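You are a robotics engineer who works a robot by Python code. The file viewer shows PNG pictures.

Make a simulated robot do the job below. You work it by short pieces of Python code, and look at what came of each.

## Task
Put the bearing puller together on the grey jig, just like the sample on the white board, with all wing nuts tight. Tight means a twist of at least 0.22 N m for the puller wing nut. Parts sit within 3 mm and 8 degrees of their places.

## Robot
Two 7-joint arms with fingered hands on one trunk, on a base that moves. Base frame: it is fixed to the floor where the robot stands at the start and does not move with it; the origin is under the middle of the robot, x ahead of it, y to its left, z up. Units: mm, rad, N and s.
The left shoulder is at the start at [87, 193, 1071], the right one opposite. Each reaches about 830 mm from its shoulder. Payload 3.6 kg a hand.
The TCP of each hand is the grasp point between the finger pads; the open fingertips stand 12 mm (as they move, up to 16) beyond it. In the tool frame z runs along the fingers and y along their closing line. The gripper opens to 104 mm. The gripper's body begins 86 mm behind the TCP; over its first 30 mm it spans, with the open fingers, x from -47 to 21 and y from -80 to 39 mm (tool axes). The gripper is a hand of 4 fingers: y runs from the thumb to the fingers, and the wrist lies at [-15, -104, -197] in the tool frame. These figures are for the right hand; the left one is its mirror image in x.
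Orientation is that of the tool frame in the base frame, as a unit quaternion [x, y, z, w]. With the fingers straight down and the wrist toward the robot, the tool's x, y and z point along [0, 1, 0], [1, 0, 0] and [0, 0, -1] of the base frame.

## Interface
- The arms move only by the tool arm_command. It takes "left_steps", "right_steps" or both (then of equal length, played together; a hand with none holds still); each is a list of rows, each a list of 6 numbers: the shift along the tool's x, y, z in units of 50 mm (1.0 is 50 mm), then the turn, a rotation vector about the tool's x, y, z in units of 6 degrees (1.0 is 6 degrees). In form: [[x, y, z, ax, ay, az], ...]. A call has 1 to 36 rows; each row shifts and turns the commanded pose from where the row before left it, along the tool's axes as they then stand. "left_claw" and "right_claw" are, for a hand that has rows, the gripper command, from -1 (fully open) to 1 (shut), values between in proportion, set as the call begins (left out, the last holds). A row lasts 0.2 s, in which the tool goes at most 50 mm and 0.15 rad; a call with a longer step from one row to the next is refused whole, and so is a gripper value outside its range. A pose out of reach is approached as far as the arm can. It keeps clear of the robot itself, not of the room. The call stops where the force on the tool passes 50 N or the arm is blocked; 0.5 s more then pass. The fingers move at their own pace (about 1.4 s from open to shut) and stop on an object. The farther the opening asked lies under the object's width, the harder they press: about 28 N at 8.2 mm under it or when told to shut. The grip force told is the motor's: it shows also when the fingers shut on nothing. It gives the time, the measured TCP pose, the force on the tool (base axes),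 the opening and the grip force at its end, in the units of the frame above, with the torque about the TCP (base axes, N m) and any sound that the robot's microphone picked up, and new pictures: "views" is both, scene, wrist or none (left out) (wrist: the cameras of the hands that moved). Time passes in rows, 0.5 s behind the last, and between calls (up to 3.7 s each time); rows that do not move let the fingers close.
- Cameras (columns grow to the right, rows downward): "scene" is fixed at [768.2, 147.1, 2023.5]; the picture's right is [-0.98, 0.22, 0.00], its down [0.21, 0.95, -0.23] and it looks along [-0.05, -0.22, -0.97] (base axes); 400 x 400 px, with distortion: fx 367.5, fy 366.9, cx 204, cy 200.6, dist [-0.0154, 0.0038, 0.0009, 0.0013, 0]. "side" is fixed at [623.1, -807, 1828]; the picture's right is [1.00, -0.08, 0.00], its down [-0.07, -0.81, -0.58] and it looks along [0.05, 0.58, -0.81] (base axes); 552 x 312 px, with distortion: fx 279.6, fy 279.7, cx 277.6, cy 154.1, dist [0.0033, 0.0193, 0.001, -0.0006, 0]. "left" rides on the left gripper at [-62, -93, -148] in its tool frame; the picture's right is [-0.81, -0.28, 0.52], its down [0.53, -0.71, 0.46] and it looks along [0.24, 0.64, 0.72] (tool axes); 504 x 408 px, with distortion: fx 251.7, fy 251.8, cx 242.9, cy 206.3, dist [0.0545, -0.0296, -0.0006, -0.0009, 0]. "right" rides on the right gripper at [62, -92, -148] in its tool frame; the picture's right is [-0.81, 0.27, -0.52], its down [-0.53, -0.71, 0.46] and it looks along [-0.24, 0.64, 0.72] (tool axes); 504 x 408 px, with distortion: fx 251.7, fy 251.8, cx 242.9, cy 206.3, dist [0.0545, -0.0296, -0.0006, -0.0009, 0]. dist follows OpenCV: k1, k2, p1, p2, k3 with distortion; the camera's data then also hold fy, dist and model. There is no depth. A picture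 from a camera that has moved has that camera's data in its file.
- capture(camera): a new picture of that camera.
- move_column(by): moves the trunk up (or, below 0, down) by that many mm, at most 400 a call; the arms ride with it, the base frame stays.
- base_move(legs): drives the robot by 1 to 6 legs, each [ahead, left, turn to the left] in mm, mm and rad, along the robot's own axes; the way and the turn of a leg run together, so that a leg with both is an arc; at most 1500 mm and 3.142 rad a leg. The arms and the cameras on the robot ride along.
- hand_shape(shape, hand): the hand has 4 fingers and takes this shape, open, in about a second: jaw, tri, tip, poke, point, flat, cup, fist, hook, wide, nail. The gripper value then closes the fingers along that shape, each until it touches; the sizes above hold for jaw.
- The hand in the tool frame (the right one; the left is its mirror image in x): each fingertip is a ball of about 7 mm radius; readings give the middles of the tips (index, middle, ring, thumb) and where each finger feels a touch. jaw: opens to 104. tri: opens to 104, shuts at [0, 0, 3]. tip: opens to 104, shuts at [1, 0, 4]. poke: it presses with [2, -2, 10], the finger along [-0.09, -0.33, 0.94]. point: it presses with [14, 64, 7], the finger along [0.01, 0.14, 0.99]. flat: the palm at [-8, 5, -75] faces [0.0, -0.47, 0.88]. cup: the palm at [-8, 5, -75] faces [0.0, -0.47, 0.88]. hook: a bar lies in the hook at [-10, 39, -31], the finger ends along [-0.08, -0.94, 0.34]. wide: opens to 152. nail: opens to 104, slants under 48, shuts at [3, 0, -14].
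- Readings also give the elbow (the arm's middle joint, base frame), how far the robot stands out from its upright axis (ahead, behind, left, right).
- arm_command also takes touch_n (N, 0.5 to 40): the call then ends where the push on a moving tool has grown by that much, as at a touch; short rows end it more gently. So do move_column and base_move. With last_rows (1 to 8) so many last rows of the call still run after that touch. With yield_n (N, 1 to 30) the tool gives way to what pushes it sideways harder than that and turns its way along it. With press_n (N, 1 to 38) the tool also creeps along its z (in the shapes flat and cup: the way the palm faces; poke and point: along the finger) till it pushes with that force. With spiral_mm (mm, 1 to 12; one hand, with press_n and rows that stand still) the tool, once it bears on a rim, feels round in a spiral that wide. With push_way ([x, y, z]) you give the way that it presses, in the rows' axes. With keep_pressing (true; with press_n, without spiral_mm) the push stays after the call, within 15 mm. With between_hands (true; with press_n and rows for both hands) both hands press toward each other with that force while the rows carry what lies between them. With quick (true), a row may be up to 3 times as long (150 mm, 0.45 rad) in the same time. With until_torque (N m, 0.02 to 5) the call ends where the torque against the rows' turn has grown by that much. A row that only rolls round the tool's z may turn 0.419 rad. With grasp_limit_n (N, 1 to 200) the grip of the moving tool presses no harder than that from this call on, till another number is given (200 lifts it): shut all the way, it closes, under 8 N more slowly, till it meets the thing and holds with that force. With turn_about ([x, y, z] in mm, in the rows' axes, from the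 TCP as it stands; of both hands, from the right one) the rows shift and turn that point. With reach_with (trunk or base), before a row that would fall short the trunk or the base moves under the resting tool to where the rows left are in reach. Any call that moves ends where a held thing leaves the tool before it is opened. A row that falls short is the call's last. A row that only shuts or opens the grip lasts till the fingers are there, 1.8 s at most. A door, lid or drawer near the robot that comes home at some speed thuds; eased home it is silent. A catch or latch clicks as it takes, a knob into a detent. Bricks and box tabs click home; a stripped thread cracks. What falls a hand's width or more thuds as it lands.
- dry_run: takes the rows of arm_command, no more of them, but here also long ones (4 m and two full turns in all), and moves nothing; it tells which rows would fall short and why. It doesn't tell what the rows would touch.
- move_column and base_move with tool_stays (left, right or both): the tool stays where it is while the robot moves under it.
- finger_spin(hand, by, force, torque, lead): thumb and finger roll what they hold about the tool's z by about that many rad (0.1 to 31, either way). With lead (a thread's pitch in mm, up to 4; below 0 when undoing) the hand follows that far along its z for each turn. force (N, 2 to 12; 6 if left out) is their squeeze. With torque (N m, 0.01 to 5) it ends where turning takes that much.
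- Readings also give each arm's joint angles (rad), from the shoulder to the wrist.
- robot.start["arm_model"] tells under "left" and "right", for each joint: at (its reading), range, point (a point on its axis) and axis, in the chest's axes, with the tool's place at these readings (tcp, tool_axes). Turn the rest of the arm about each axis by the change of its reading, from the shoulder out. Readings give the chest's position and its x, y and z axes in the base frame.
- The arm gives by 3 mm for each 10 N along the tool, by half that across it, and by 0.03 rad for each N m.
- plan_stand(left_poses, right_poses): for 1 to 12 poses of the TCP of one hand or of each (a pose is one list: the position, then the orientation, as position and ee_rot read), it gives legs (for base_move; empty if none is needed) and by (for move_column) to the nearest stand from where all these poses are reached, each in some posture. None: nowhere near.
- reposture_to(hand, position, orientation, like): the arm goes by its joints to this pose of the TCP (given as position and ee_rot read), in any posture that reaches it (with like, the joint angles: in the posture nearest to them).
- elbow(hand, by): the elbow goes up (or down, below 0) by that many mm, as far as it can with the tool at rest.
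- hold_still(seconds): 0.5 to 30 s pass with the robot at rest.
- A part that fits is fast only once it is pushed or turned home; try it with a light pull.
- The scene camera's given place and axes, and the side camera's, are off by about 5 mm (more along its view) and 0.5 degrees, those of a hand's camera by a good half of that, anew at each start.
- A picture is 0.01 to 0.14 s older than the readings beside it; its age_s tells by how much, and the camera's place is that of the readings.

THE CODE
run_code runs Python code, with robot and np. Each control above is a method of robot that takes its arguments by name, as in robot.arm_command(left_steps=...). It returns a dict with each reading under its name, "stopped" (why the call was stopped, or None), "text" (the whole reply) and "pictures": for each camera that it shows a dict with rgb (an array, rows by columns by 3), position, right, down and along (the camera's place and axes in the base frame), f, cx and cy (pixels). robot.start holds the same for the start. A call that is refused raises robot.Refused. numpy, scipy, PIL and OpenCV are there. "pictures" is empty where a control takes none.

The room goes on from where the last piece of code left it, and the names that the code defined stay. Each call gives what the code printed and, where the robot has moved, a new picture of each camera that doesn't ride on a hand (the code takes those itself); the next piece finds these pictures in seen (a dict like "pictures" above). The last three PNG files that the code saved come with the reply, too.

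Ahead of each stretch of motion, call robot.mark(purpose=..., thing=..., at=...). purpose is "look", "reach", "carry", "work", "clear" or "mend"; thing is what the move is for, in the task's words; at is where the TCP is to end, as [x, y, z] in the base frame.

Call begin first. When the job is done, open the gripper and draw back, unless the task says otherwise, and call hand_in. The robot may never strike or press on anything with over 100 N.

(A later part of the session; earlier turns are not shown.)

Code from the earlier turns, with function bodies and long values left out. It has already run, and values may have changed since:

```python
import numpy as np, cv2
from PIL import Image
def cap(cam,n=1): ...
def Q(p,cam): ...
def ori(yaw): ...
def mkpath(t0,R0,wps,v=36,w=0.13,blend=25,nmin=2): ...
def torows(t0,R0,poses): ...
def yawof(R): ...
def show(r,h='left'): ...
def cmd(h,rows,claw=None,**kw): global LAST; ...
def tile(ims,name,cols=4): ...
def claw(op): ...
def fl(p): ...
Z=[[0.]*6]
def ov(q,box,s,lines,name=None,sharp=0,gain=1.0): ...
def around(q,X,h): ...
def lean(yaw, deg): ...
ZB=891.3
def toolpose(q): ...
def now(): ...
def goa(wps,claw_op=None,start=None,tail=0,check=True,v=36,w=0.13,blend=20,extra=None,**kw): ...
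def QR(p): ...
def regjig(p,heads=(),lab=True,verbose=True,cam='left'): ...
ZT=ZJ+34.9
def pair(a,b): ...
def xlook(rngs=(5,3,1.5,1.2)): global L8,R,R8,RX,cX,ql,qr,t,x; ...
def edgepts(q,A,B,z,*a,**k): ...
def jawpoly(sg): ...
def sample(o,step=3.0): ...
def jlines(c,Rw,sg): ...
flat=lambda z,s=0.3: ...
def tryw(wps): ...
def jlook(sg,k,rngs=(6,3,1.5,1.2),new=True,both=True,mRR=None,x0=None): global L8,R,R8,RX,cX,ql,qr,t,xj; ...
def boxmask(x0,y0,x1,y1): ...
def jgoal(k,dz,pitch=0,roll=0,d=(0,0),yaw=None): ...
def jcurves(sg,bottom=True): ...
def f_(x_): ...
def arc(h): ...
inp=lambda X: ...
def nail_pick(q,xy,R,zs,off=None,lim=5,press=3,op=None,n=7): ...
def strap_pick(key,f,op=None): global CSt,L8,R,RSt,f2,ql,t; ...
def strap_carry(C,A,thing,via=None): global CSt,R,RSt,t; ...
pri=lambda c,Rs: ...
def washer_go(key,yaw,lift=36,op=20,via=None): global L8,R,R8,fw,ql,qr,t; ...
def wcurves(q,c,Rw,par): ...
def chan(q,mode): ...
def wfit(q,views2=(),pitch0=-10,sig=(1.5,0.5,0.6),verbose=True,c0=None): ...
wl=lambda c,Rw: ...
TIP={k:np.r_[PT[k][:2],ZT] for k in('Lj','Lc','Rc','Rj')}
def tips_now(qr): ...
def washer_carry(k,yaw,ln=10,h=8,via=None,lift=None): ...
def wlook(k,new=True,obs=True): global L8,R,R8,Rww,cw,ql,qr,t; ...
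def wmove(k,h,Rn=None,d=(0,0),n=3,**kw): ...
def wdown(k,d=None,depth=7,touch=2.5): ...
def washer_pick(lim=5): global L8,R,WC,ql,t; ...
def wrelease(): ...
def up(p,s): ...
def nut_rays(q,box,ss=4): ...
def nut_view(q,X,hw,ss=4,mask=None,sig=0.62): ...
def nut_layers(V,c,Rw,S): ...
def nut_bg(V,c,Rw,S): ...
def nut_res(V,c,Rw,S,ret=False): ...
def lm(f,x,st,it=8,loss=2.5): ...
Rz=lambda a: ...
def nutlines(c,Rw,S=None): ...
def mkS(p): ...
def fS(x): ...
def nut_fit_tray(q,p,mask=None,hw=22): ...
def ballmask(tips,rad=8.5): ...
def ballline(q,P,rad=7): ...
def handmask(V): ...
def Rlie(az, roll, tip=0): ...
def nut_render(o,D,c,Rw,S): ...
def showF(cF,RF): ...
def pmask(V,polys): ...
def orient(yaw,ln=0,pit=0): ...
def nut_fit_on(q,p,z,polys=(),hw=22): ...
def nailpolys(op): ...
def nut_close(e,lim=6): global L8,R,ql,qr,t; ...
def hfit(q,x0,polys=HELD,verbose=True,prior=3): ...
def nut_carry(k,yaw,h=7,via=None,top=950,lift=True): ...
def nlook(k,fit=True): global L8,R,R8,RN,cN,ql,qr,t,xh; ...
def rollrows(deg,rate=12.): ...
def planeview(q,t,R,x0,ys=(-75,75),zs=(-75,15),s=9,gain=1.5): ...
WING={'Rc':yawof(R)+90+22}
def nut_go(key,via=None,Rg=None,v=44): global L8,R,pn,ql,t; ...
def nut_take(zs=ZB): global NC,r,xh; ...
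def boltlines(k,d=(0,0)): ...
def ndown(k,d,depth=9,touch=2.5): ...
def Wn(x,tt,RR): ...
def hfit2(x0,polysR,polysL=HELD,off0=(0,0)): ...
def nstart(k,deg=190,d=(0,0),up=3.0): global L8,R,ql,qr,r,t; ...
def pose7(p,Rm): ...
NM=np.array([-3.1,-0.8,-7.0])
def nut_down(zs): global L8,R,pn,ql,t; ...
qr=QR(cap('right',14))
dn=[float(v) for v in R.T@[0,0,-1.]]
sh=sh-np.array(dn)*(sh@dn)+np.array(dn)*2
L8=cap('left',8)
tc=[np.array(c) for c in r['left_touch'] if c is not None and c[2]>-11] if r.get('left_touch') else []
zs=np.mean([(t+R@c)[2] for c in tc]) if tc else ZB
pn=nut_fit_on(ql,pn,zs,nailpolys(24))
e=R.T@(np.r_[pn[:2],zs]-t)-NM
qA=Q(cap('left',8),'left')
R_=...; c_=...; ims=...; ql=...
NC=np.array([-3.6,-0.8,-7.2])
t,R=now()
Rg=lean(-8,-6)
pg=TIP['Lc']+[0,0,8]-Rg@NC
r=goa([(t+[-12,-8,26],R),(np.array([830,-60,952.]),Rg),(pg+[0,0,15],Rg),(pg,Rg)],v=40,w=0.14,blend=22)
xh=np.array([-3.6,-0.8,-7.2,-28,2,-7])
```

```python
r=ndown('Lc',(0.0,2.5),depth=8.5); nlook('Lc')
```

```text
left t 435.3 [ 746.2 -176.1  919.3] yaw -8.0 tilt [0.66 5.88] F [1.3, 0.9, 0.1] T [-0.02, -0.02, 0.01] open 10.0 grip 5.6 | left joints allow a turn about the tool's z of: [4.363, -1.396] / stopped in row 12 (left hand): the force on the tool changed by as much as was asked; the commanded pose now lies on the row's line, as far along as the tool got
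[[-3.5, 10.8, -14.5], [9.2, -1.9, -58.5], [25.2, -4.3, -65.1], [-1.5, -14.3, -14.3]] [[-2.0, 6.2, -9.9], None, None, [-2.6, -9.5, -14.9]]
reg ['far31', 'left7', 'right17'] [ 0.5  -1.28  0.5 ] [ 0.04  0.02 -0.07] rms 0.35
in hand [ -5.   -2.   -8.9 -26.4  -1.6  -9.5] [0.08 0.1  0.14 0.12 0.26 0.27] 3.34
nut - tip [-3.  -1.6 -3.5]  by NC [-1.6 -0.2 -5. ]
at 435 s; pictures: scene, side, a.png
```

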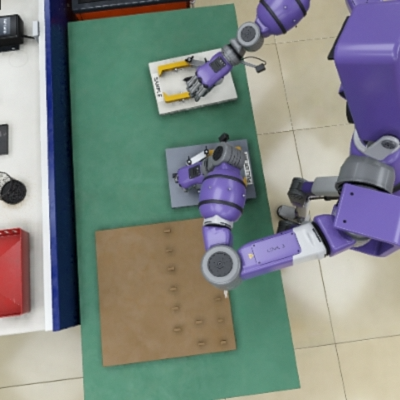

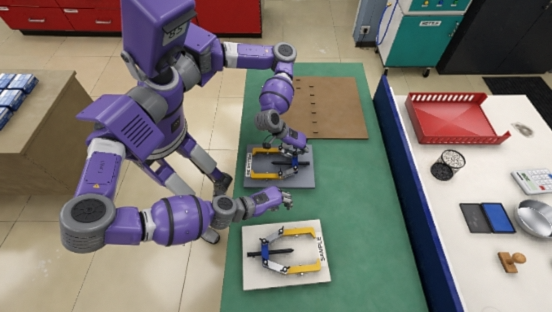

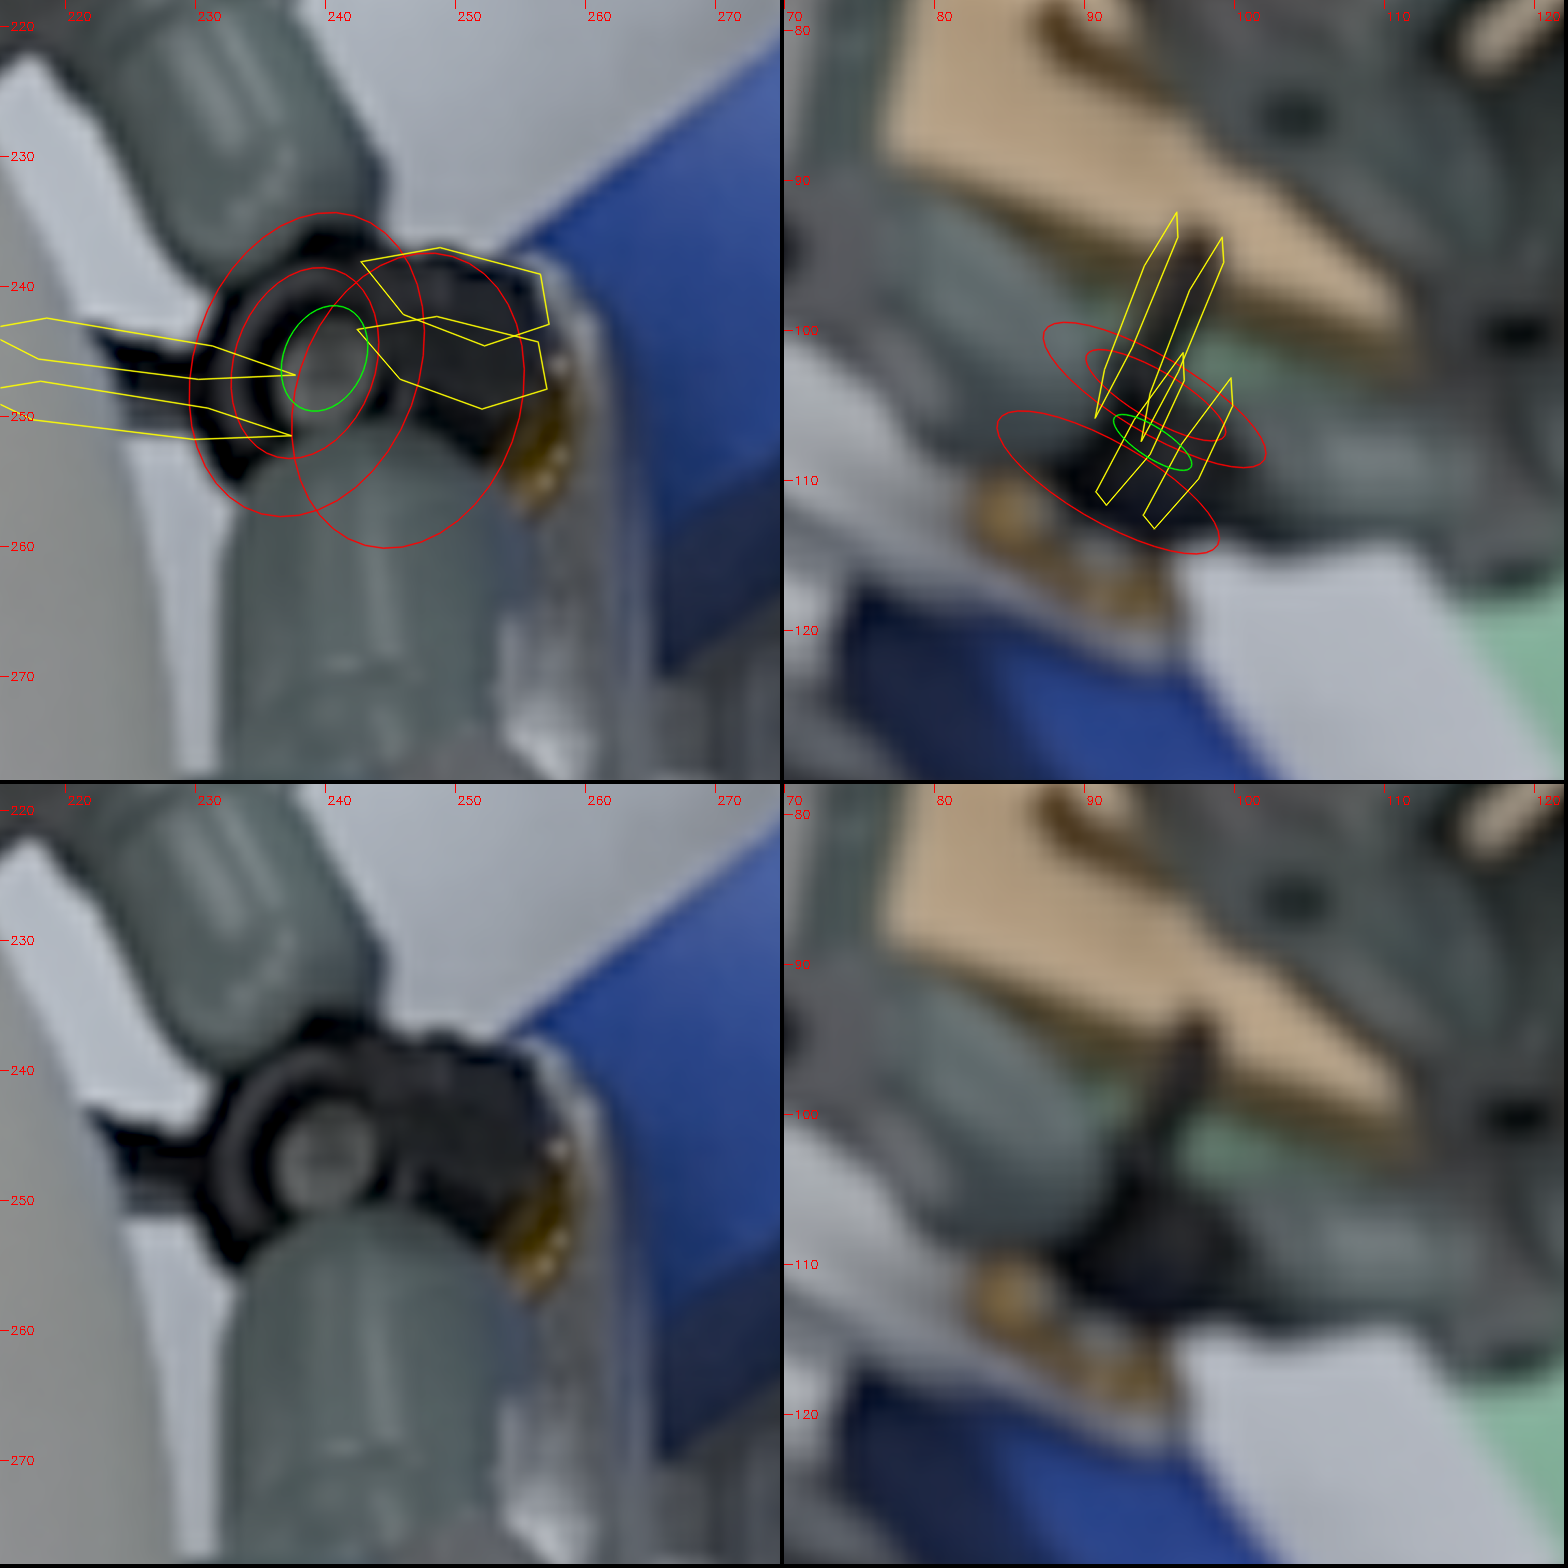

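```python
nstart('Lc',212,(0.8,0.3))
```

```text
left t 441.5 [ 743.8 -182.6  916.6] yaw 140.1 tilt [-3.9  -4.35] F [-0.3, -1.1, 3.5] T [0.02, -0.03, 0.02] open 10.6 grip 5.5 | left joints allow a turn about the tool's z of: [0.698, -5.061]
[1.82, 0.45, -1.585, 1.175, 1.906, -1.916, -2.536]
NC - tip [-0.5 -0.1 -8.8]
left t 442.3 [ 741.4 -182.3  919.5] yaw 140.4 tilt [-3.53 -4.32] F [1.0, -0.5, -2.8] T [-0.04, 0.01, 0.02] open 9.8 grip 6.1 | left joints allow a turn about the tool's z of: [0.698, -5.061]
pull [0.66, -0.33, -1.64]
NC - tip [-2.   0.1 -5.5]
at 442 s; pictures: scene, side, a.png
```

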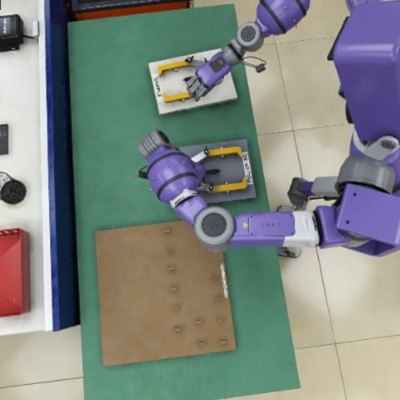

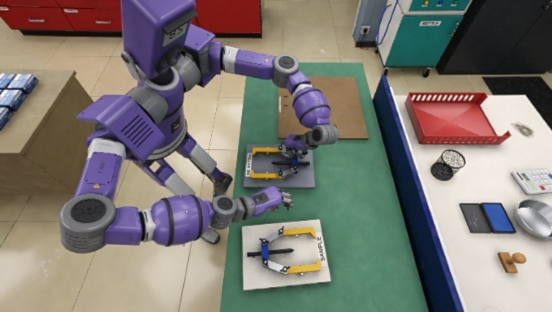

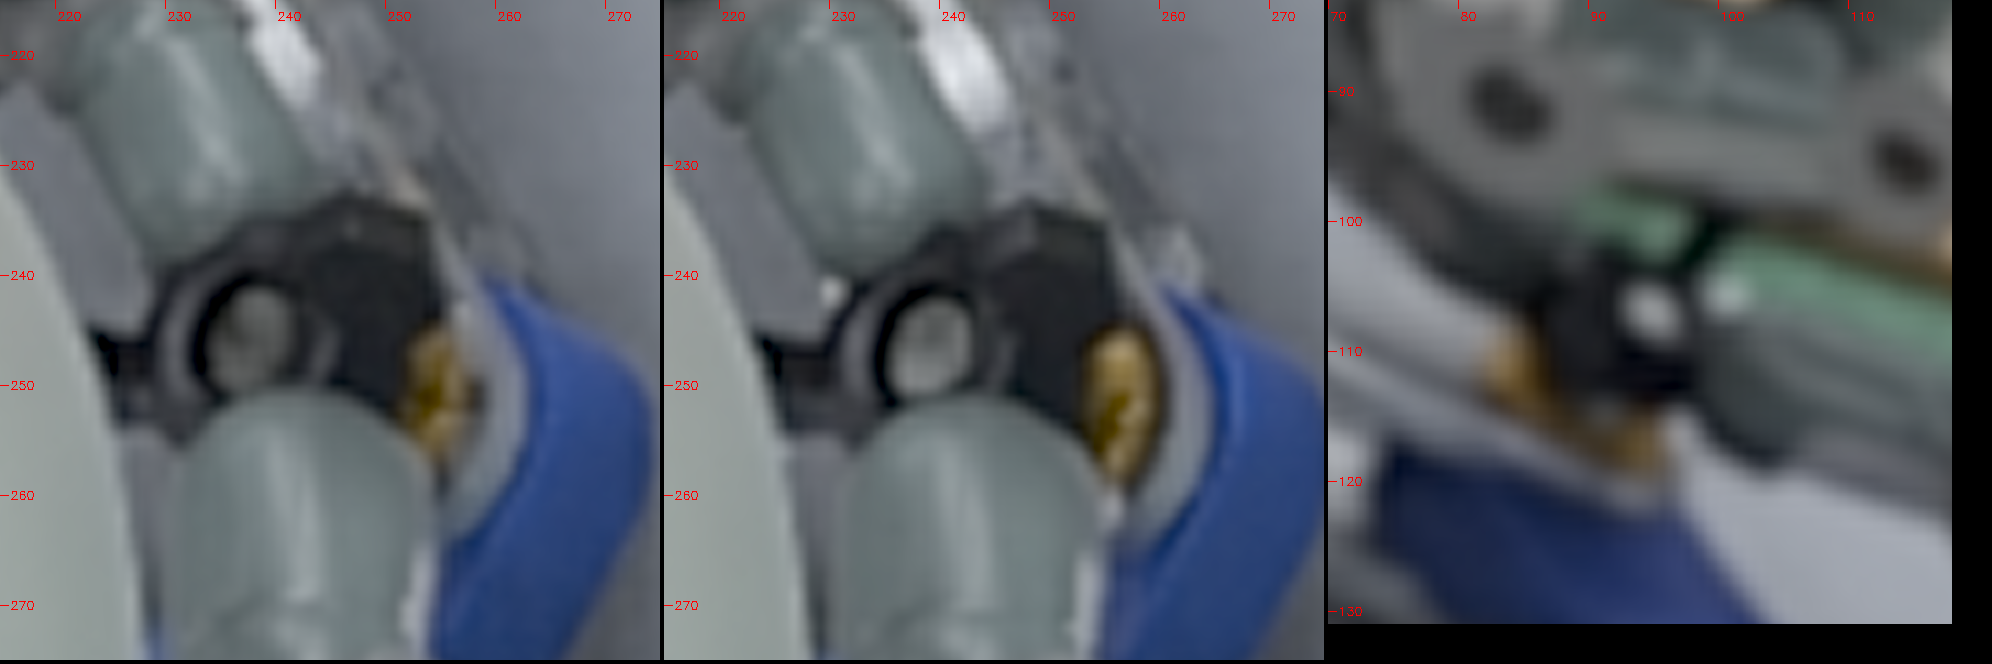

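```python
WING['Lc']=35
t,R=now(); robot.mark(purpose='clear',thing='wing nut',at=fl(t+[0,0,30]))
cmd('left',Z,claw=claw(24))
PK=np.array([-2.6,0.3,3.4]); RP=ori(-70)
def cpt(k,az,z,rad=17.3): return np.r_[TIP[k][:2]+rad*np.array([np.cos(np.radians(az)),np.sin(np.radians(az))]),z]
t,R=now(); p=cpt('Lc',WING['Lc']+85,960)-RP@PK
robot.mark(purpose='reach',thing='wing nut',at=fl(p-[0,0,23]))
r=goa([(t+[0,0,27],R),(np.r_[(t[:2]+p[:2])/2,958],ori(-145)),(p,RP)],v=40,w=0.145,blend=14)
r=robot.hand_shape(shape='poke',hand='left'); LAST=r; show(r); print(r['left_fingertips'])
L8=cap('left',8); ql=regjig(L8,()); qr=QR(cap('right',14)); t,R=toolpose(ql); print(t)
Image.fromarray(up(ql,3)).save('a.png')
Image.fromarray(ov(qr,(0,20,170,200),7,sum([nutlines(np.r_[TIP[k][:2],925.8],Rz(WING[k])) for k in WING],[]),gain=1.3,sharp=.6)).save('b.png')
```

```text
left t 443.7 [ 743.4 -180.9  918.4] yaw 140.4 tilt [-3.53 -4.32] F [-0.1, -0.8, -0.1] T [0.01, -0.05, 0.02] open 23.5 grip 0.0 | left joints allow a turn about the tool's z of: [0.698, -5.061]
left t 448.4 [ 742.  -164.8  962.3] yaw -70.3 tilt [ 0.21 -0.55] F [0.1, -0.8, -0.5] T [0.0, 0.04, -0.01] open 23.5 grip 0.0 | left joints allow a turn about the tool's z of: [3.316, -2.443]
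left t 450.0 [ 742.4 -164.5  962.4] yaw -70.4 tilt [ 0.19 -0.43] F [0.6, -0.1, 0.0] T [-0.03, 0.02, 0.01] open 0.0 grip 0.0 | 
[[-1.3, 4.3, 3.5], [9.3, -3.0, -42.5], [24.9, -6.8, -51.0], [-12.8, 1.3, -38.7]]
reg ['far18', 'left32', 'right37'] [ 0.09  0.74 -0.05] [-0.11  0.02 -0.01] rms 0.48
[ 742.97146623 -164.10806705  962.81769853]
at 450 s; pictures: scene, side, a.png, b.png
```

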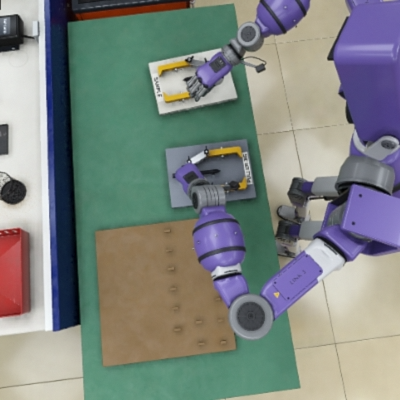

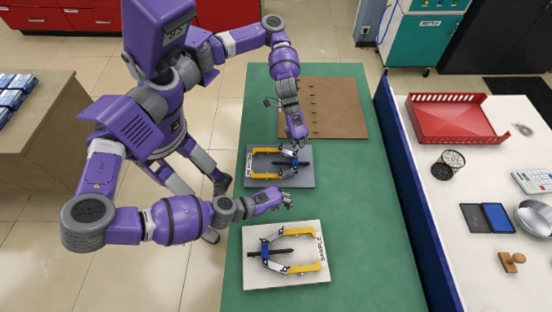

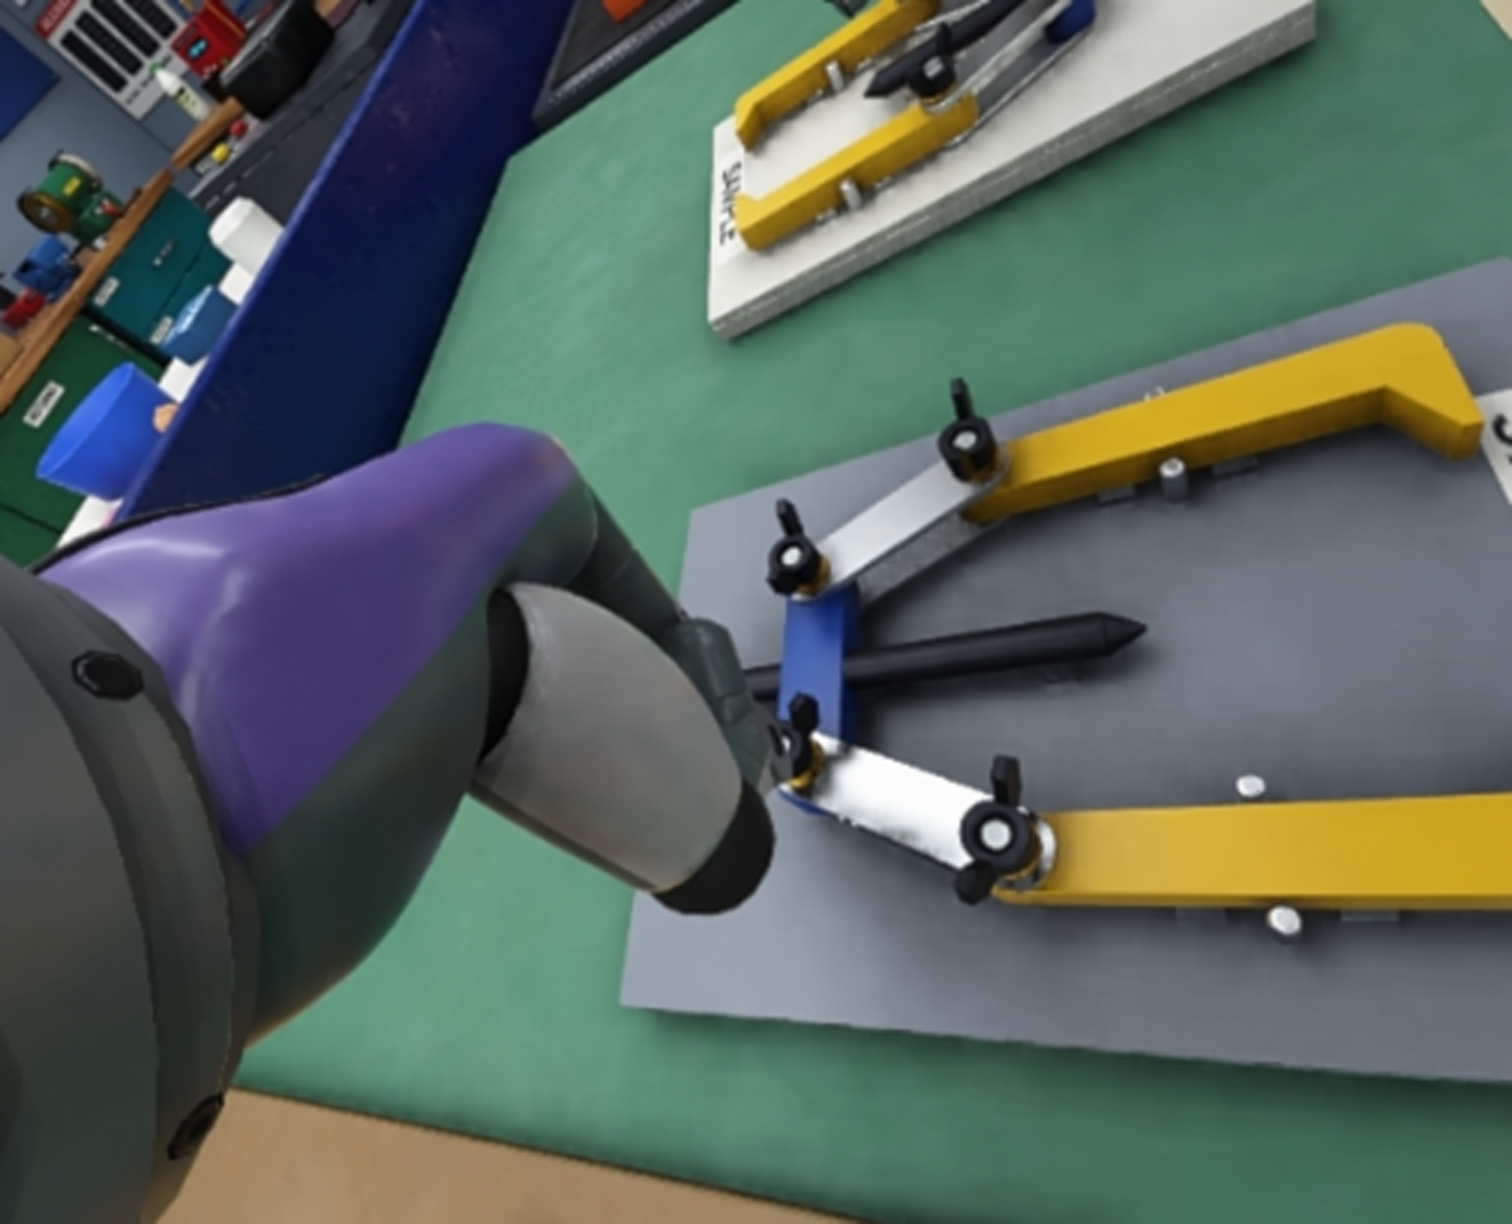

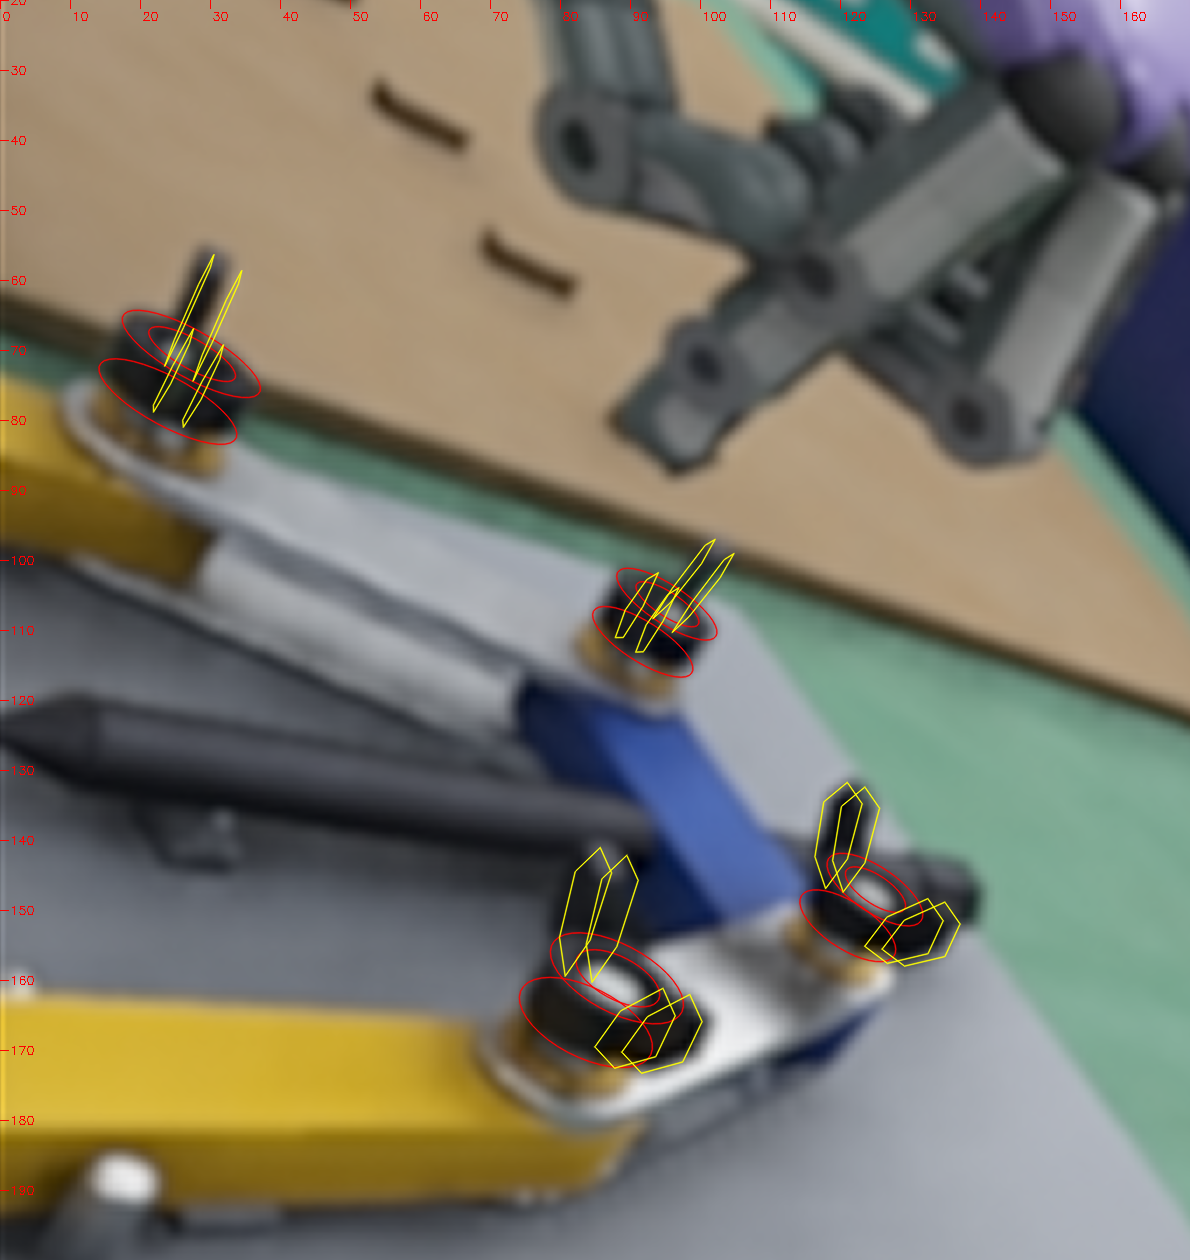

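```python
print(R.T@(qr['position']-t))
im=planeview(qr,t,R,-1.5,ys=(-60,60),zs=(-60,20),s=10,gain=1.4)
qd=Q(cap('side',12),'side'); print(R.T@(qd['position']-t))
tile([im,ov(qd,around(qd,t,16),25,[(ballline(qd,t+R@np.array([-1.3,4.3,3.5])),1)],sharp=.6,gain=1.3)],'a.png',1)
Image.fromarray(ov(qr,around(qr,t,22),18,[(ballline(qr,t+R@np.array([-1.3,4.3,3.5])),1)],sharp=.6,gain=1.3)).save('b.png')
```

```text
[-310.72732196  155.69145533 -123.21329409]
[-329.07265067  573.04643795 -862.31436193]
at 450 s; pictures: a.png, b.png
```

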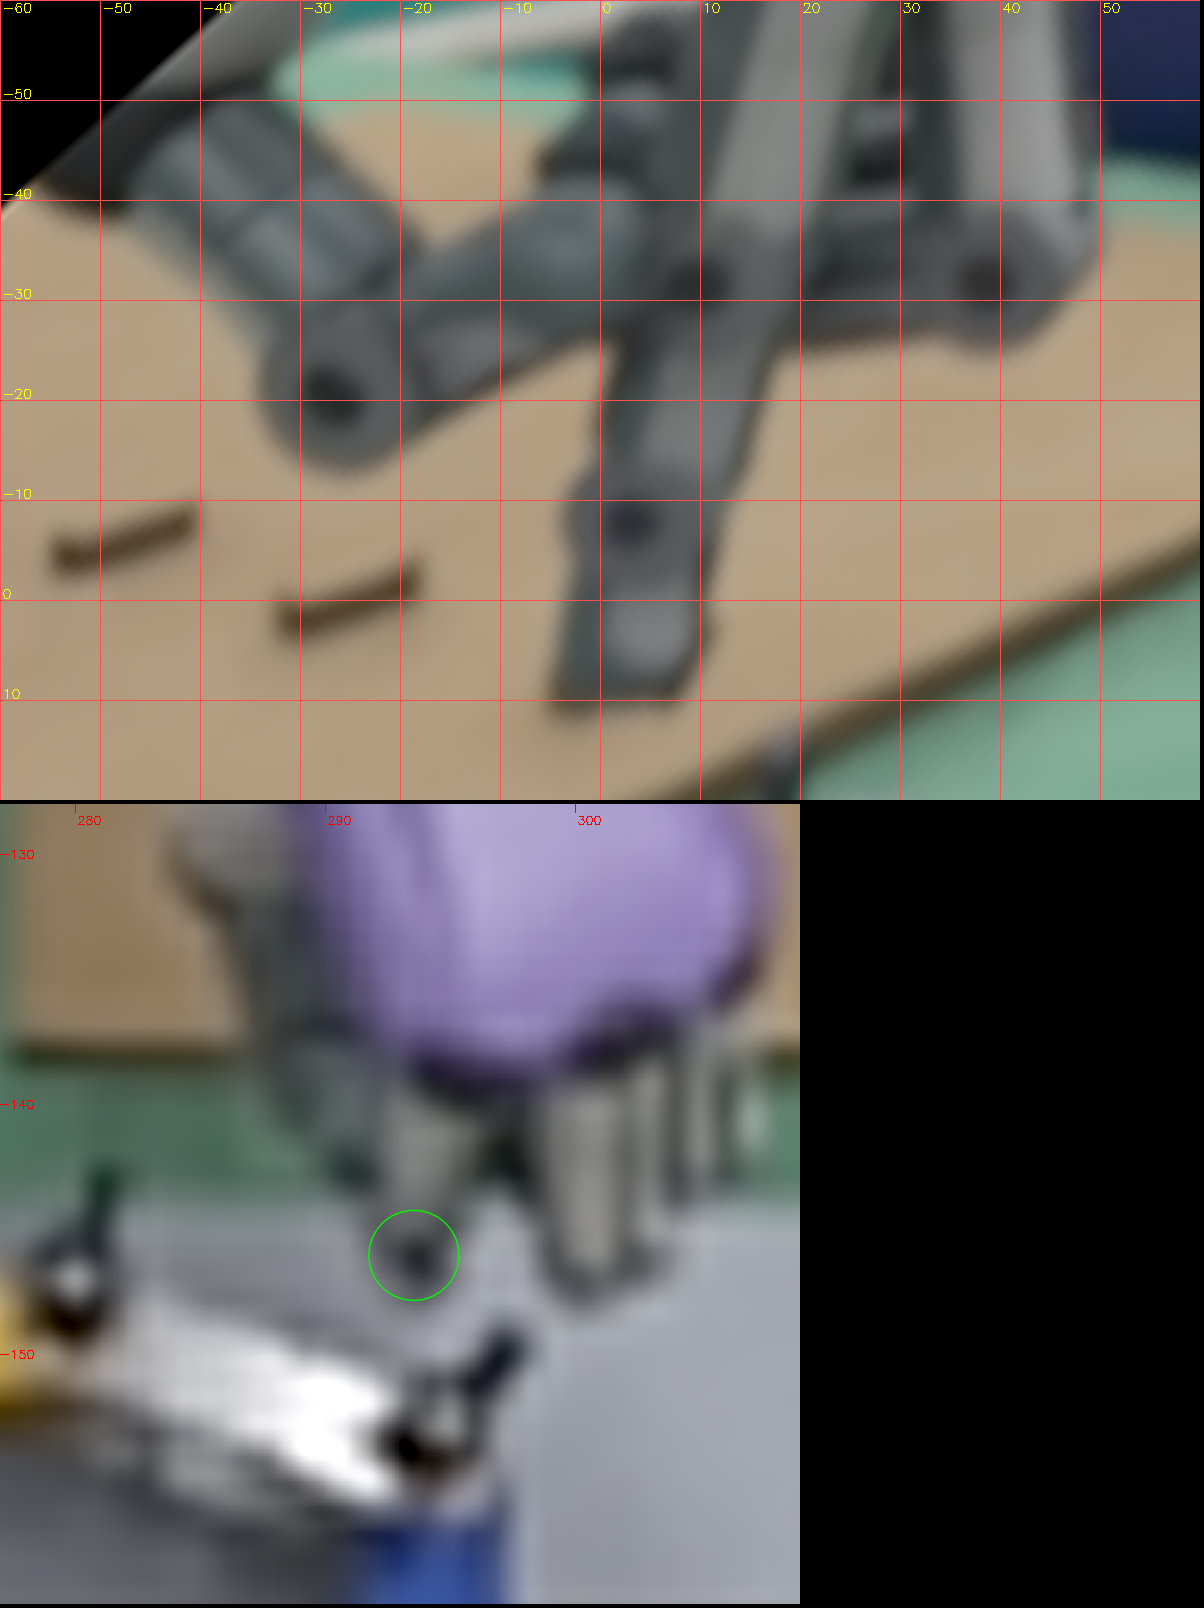

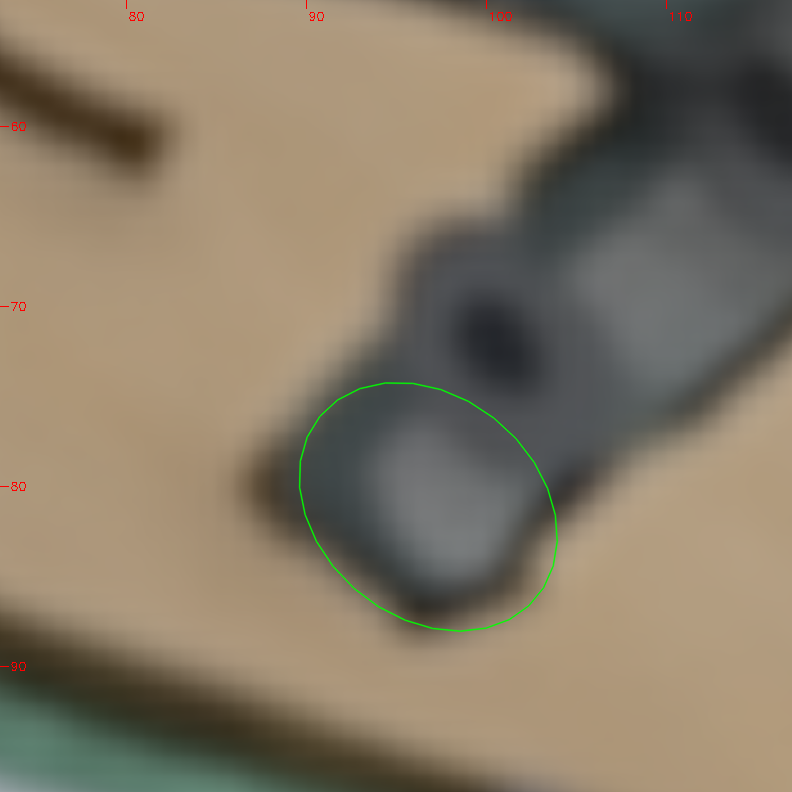

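```python
PK=np.array([-1.5,3.0,3.5]); SP={}
def nfit_obs(k,w0=None,z0=925.8,polys=(),show_=True,q=None,hw=None):
    q=qr if q is None else q; hw=hw or {'Rj':20,'Lj':20,'Rc':15,'Lc':15}[k]
    V=nut_view(q,np.r_[TIP[k][:2],z0+9],hw,ss=3,sig=.9); V['mask']=pmask(V,polys); return V
def spin(k,az0,az1,z0,z1,rad=17.6,step=30,touch=5,pre=(),cen=(0,0),**kw):
    global r
    n=max(1,int(np.ceil(abs(az1-az0)/step))); P=[(p,R) for p in pre]+[(cpt(k,az0+(az1-az0)*i/n,z0+(z1-z0)*i/n,rad)+np.r_[cen,0]-R@PK,R) for i in range(1,n+1)]
    rows=torows(t,R,P); assert len(rows)<=36,len(rows)
    if touch: kw['touch_n']=touch
    r=cmd('left',rows,**kw); print('touch',r.get('left_touch'),r['left_fingertips'][0])
    return r
def slook(k,zb=None):
    global ql,qr,t,R,L8,azF
    L8=cap('left',8); ql=regjig(L8,()); qr=QR(cap('right',14)); t,R=toolpose(ql); f=t+R@PK-TIP[k]; azF=np.degrees(np.arctan2(f[1],f[0]))
    print('finger az',round(azF,1),'r',round(np.hypot(*f[:2]),1),'z',round(f[2]+ZT,1))
    ls=nutlines(np.r_[TIP[k][:2],zb or 923.],Rz(azF-30))
    tile([ov(ql,around(ql,TIP[k],30),12,ls,gain=1.5,sharp=.4),ov(qr,around(qr,TIP[k],22),16,ls,gain=1.4,sharp=.8),ov(ql,around(ql,TIP[k],30),12,[],gain=1.5,sharp=.4),ov(qr,around(qr,TIP[k],22),16,[],gain=1.4,sharp=.8)],'a.png',2)
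k='Lc'; a0=WING[k]+85; robot.mark(purpose='work',thing='wing nut',at=fl(cpt(k,a0-54,932)-R@PK))
pre=[cpt(k,a0,z_)-R@PK for z_ in(954,947,941,937)]
spin(k,a0,a0-54-360,936.7,935.3,pre=pre); slook(k,924.5)
```

```text
left t 453.7 [ 761.9 -183.4  938.4] yaw -70.4 tilt [ 0.21 -0.55] F [-0.1, 3.0, 1.8] T [-0.05, -0.04, -0.02] open 0.0 grip 0.0 | left joints allow a turn about the tool's z of: [3.142, -2.443] / stopped in row 10 (left hand): the force on the tool changed by as much as was asked; the commanded pose now lies on the row's line, as far along as the tool got
touch [[-7.4, 7.9, -3.8], None, None, None] [-1.8, 1.9, 4.0]
reg ['far16', 'left27', 'right34'] [-0.12 -0.4   0.13] [ 0.   -0.02 -0.02] rms 0.33
finger az -24.2 r 16.9 z 936.0
at 454 s; pictures: scene, side, a.png
```

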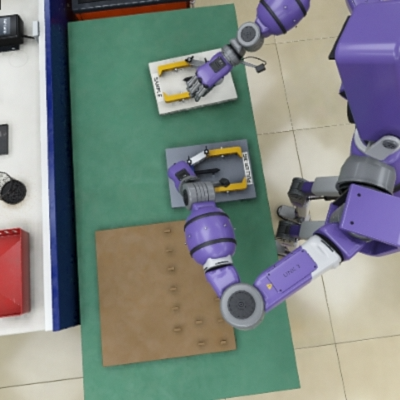

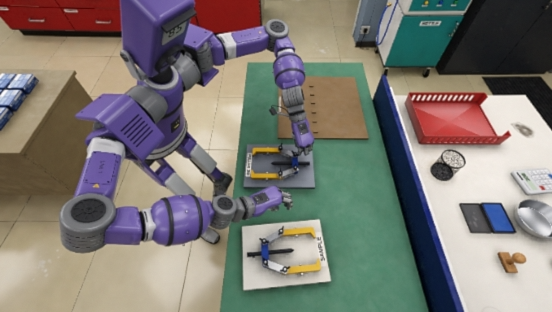

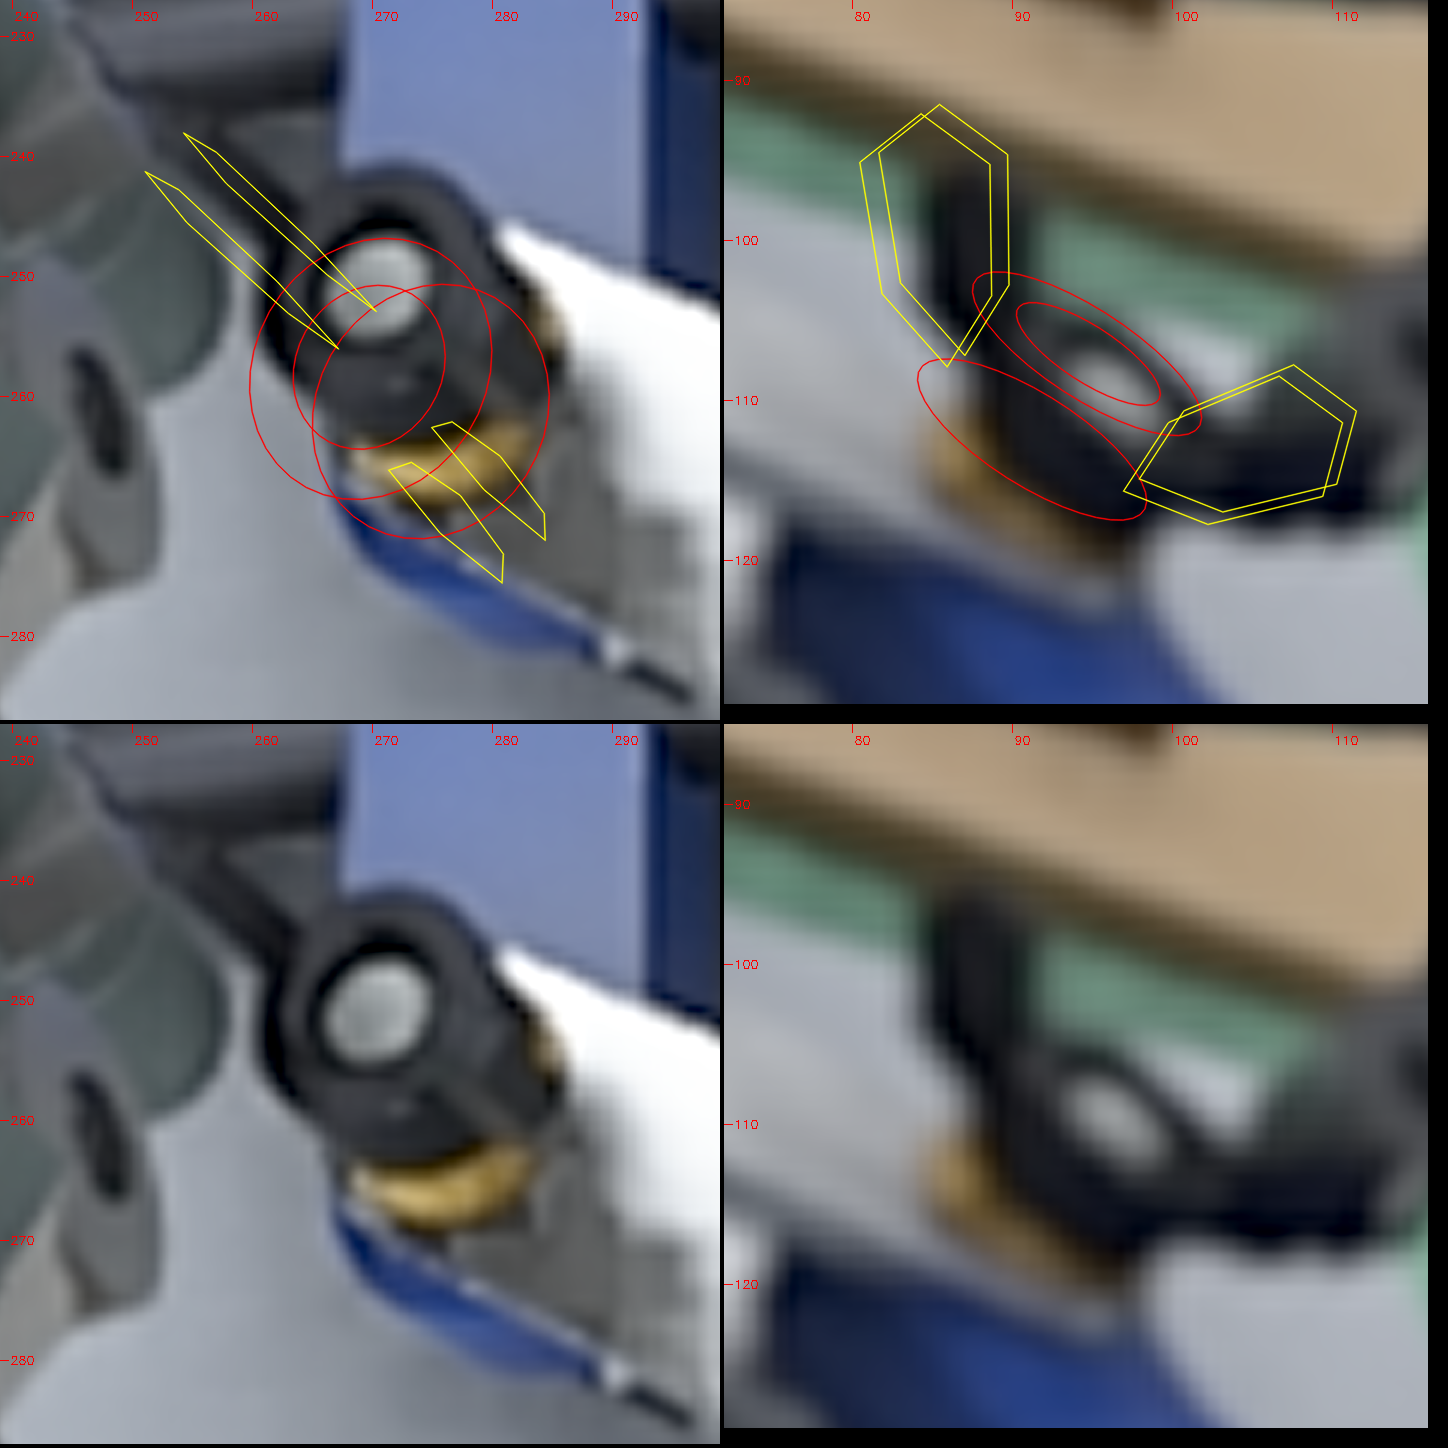

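```python
TM=np.array([-0.6,-0.7,3.6]); k='Lc'; WING[k]=-48
R2=ori(18); p2=np.r_[TIP[k][:2],958.5]-R2@TM
robot.mark(purpose='mend',thing='wing nut',at=fl(p2))
b=cpt(k,azF+22,936.5,18.5)-R@PK
pre=[(t+(b-t)*.5,R),(b,R)]
poses=pre+mkpath(b,R,[(b+[0,0,20],R),(p2,R2)],v=30,w=0.145,blend=8); rows=torows(t,R,poses); x_=robot.dry_run(left_steps=rows); assert 'every row' in x_['text'],x_['text']
r=cmd('left',rows); print(r['left_joint angles'])
r=robot.hand_shape(shape='tip',hand='left'); LAST=r; show(r); print(r['left_fingertips'])
L8=cap('left',8); ql=regjig(L8,()); qr=QR(cap('right',14)); t,R=toolpose(ql); print(t)
ls=sum([nutlines(np.r_[TIP[k_][:2],925.6],Rz(WING[k_])) for k_ in WING],[])
tile([ov(ql,around(ql,TIP[k],30),12,ls,gain=1.5,sharp=.4),ov(qr,(0,40,150,190),6,ls,gain=1.3,sharp=.6)],'a.png',2)
```

```text
left t 457.3 [ 748.3 -180.9  959.8] yaw 17.8 tilt [0.16 0.03] F [-0.4, 0.6, -1.2] T [0.02, -0.01, -0.01] open 0.0 grip 0.0 | left joints allow a turn about the tool's z of: [4.887, -0.873]
[1.943, 0.635, -1.7, 2.046, 0.963, -1.873, 2.239]
left t 458.2 [ 748.3 -180.9  960.2] yaw 17.8 tilt [0.32 0.05] F [-0.1, -0.4, 0.4] T [-0.01, -0.02, -0.05] open 95.3 grip 0.0 | 
[[-1.4, 55.5, 3.6], [9.3, -4.1, -47.0], [24.7, -7.4, -55.1], [-0.5, -56.5, 2.6]]
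reg ['far40', 'left12', 'right17'] [ 0.57 -0.05  0.23] [-0.01  0.03 -0.04] rms 0.26
[ 748.56882128 -181.2245507   962.30567418]
at 460 s; pictures: scene, side, a.png
```

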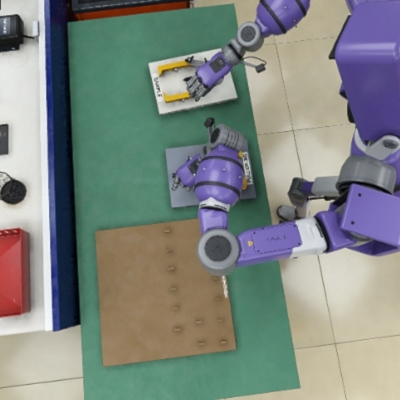

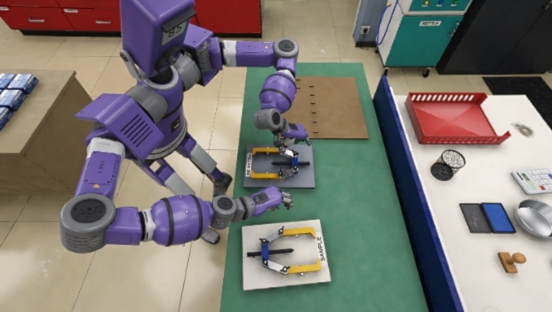

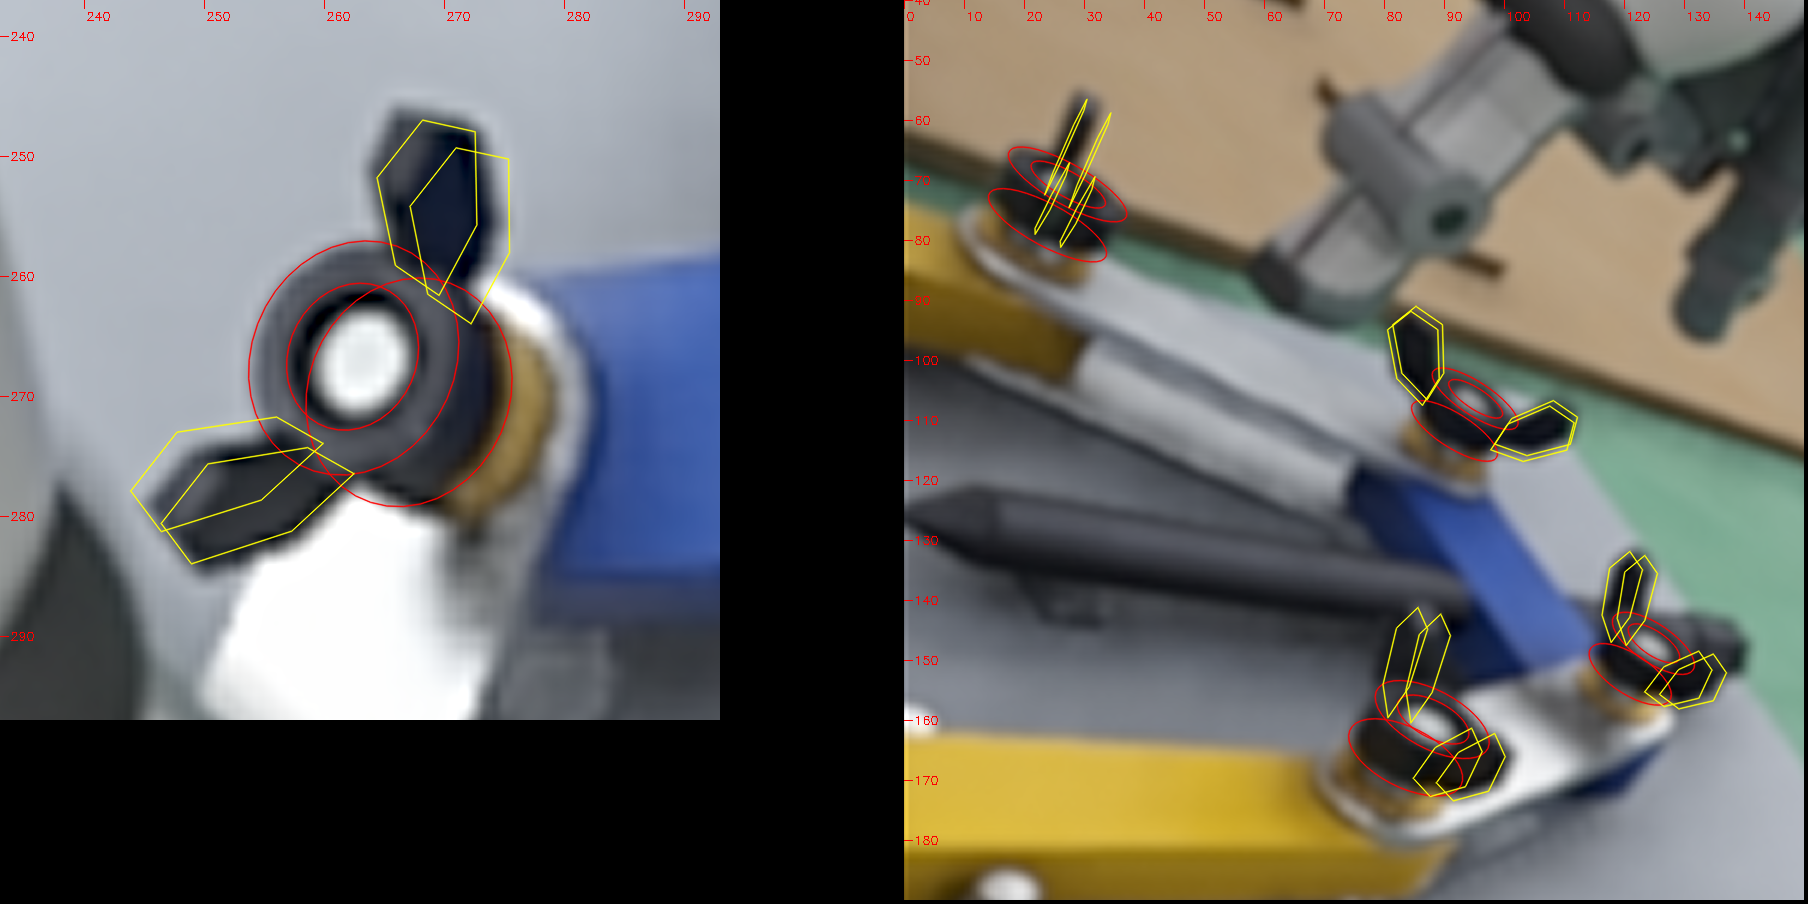

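```python
WING[k]=139; CEN={k_:TIP[k_][:2].copy() for k_ in TIP}
def flook(k,rel=None,zb=None,pic=True):
    global ql,qr,t,R,L8,fe
    L8=cap('left',8); qr=QR(cap('right',12)); ql=Q(L8,'left'); t,R=toolpose(ql); fe=t+R@TM-np.r_[CEN[k],0]
    print('fork - axis',fe.round(1),'yaw',round(yawof(R),1))
    if pic:
        ls=[] if rel is None else nutlines(np.r_[CEN[k],zb],Rz(yawof(R)+90+rel))
        tile([ov(ql,(222,222,282,282),11,ls,gain=1.5,sharp=.4),ov(ql,(222,222,282,282),11,[],gain=1.5,sharp=.4),ov(qr,around(qr,TIP[k],27),12,[],gain=1.4,sharp=.8)],'a.png',3)
R2=ori(yawof(R)); p2=np.r_[CEN[k],934.8]-R2@TM
robot.mark(purpose='reach',thing='wing nut',at=fl(p2))
r=goa([(np.r_[p2[:2],t[2]-6],R2),(p2,R2)],18,start=(t,R),v=5.5,blend=3,grasp_limit_n=12); print(r['left_fingertips'],r.get('left_touch'))
flook(k,31,925.5)
```

```text
left t 461.9 [ 746.2 -178.8  937.3] yaw 17.8 tilt [-0.12  0.23] F [-0.4, 0.4, -0.1] T [0.0, 0.0, 0.03] open 22.3 grip 5.5 | left joints allow a turn about the tool's z of: [1.745, -0.873]
[[-0.3, 14.9, 2.7], [8.7, -4.4, -48.2], [24.2, -6.6, -55.5], [0.4, -17.0, 3.5]] None
fork - axis [ -0.8   1.2 933.2] yaw 17.9
at 462 s; pictures: scene, side, a.png
```

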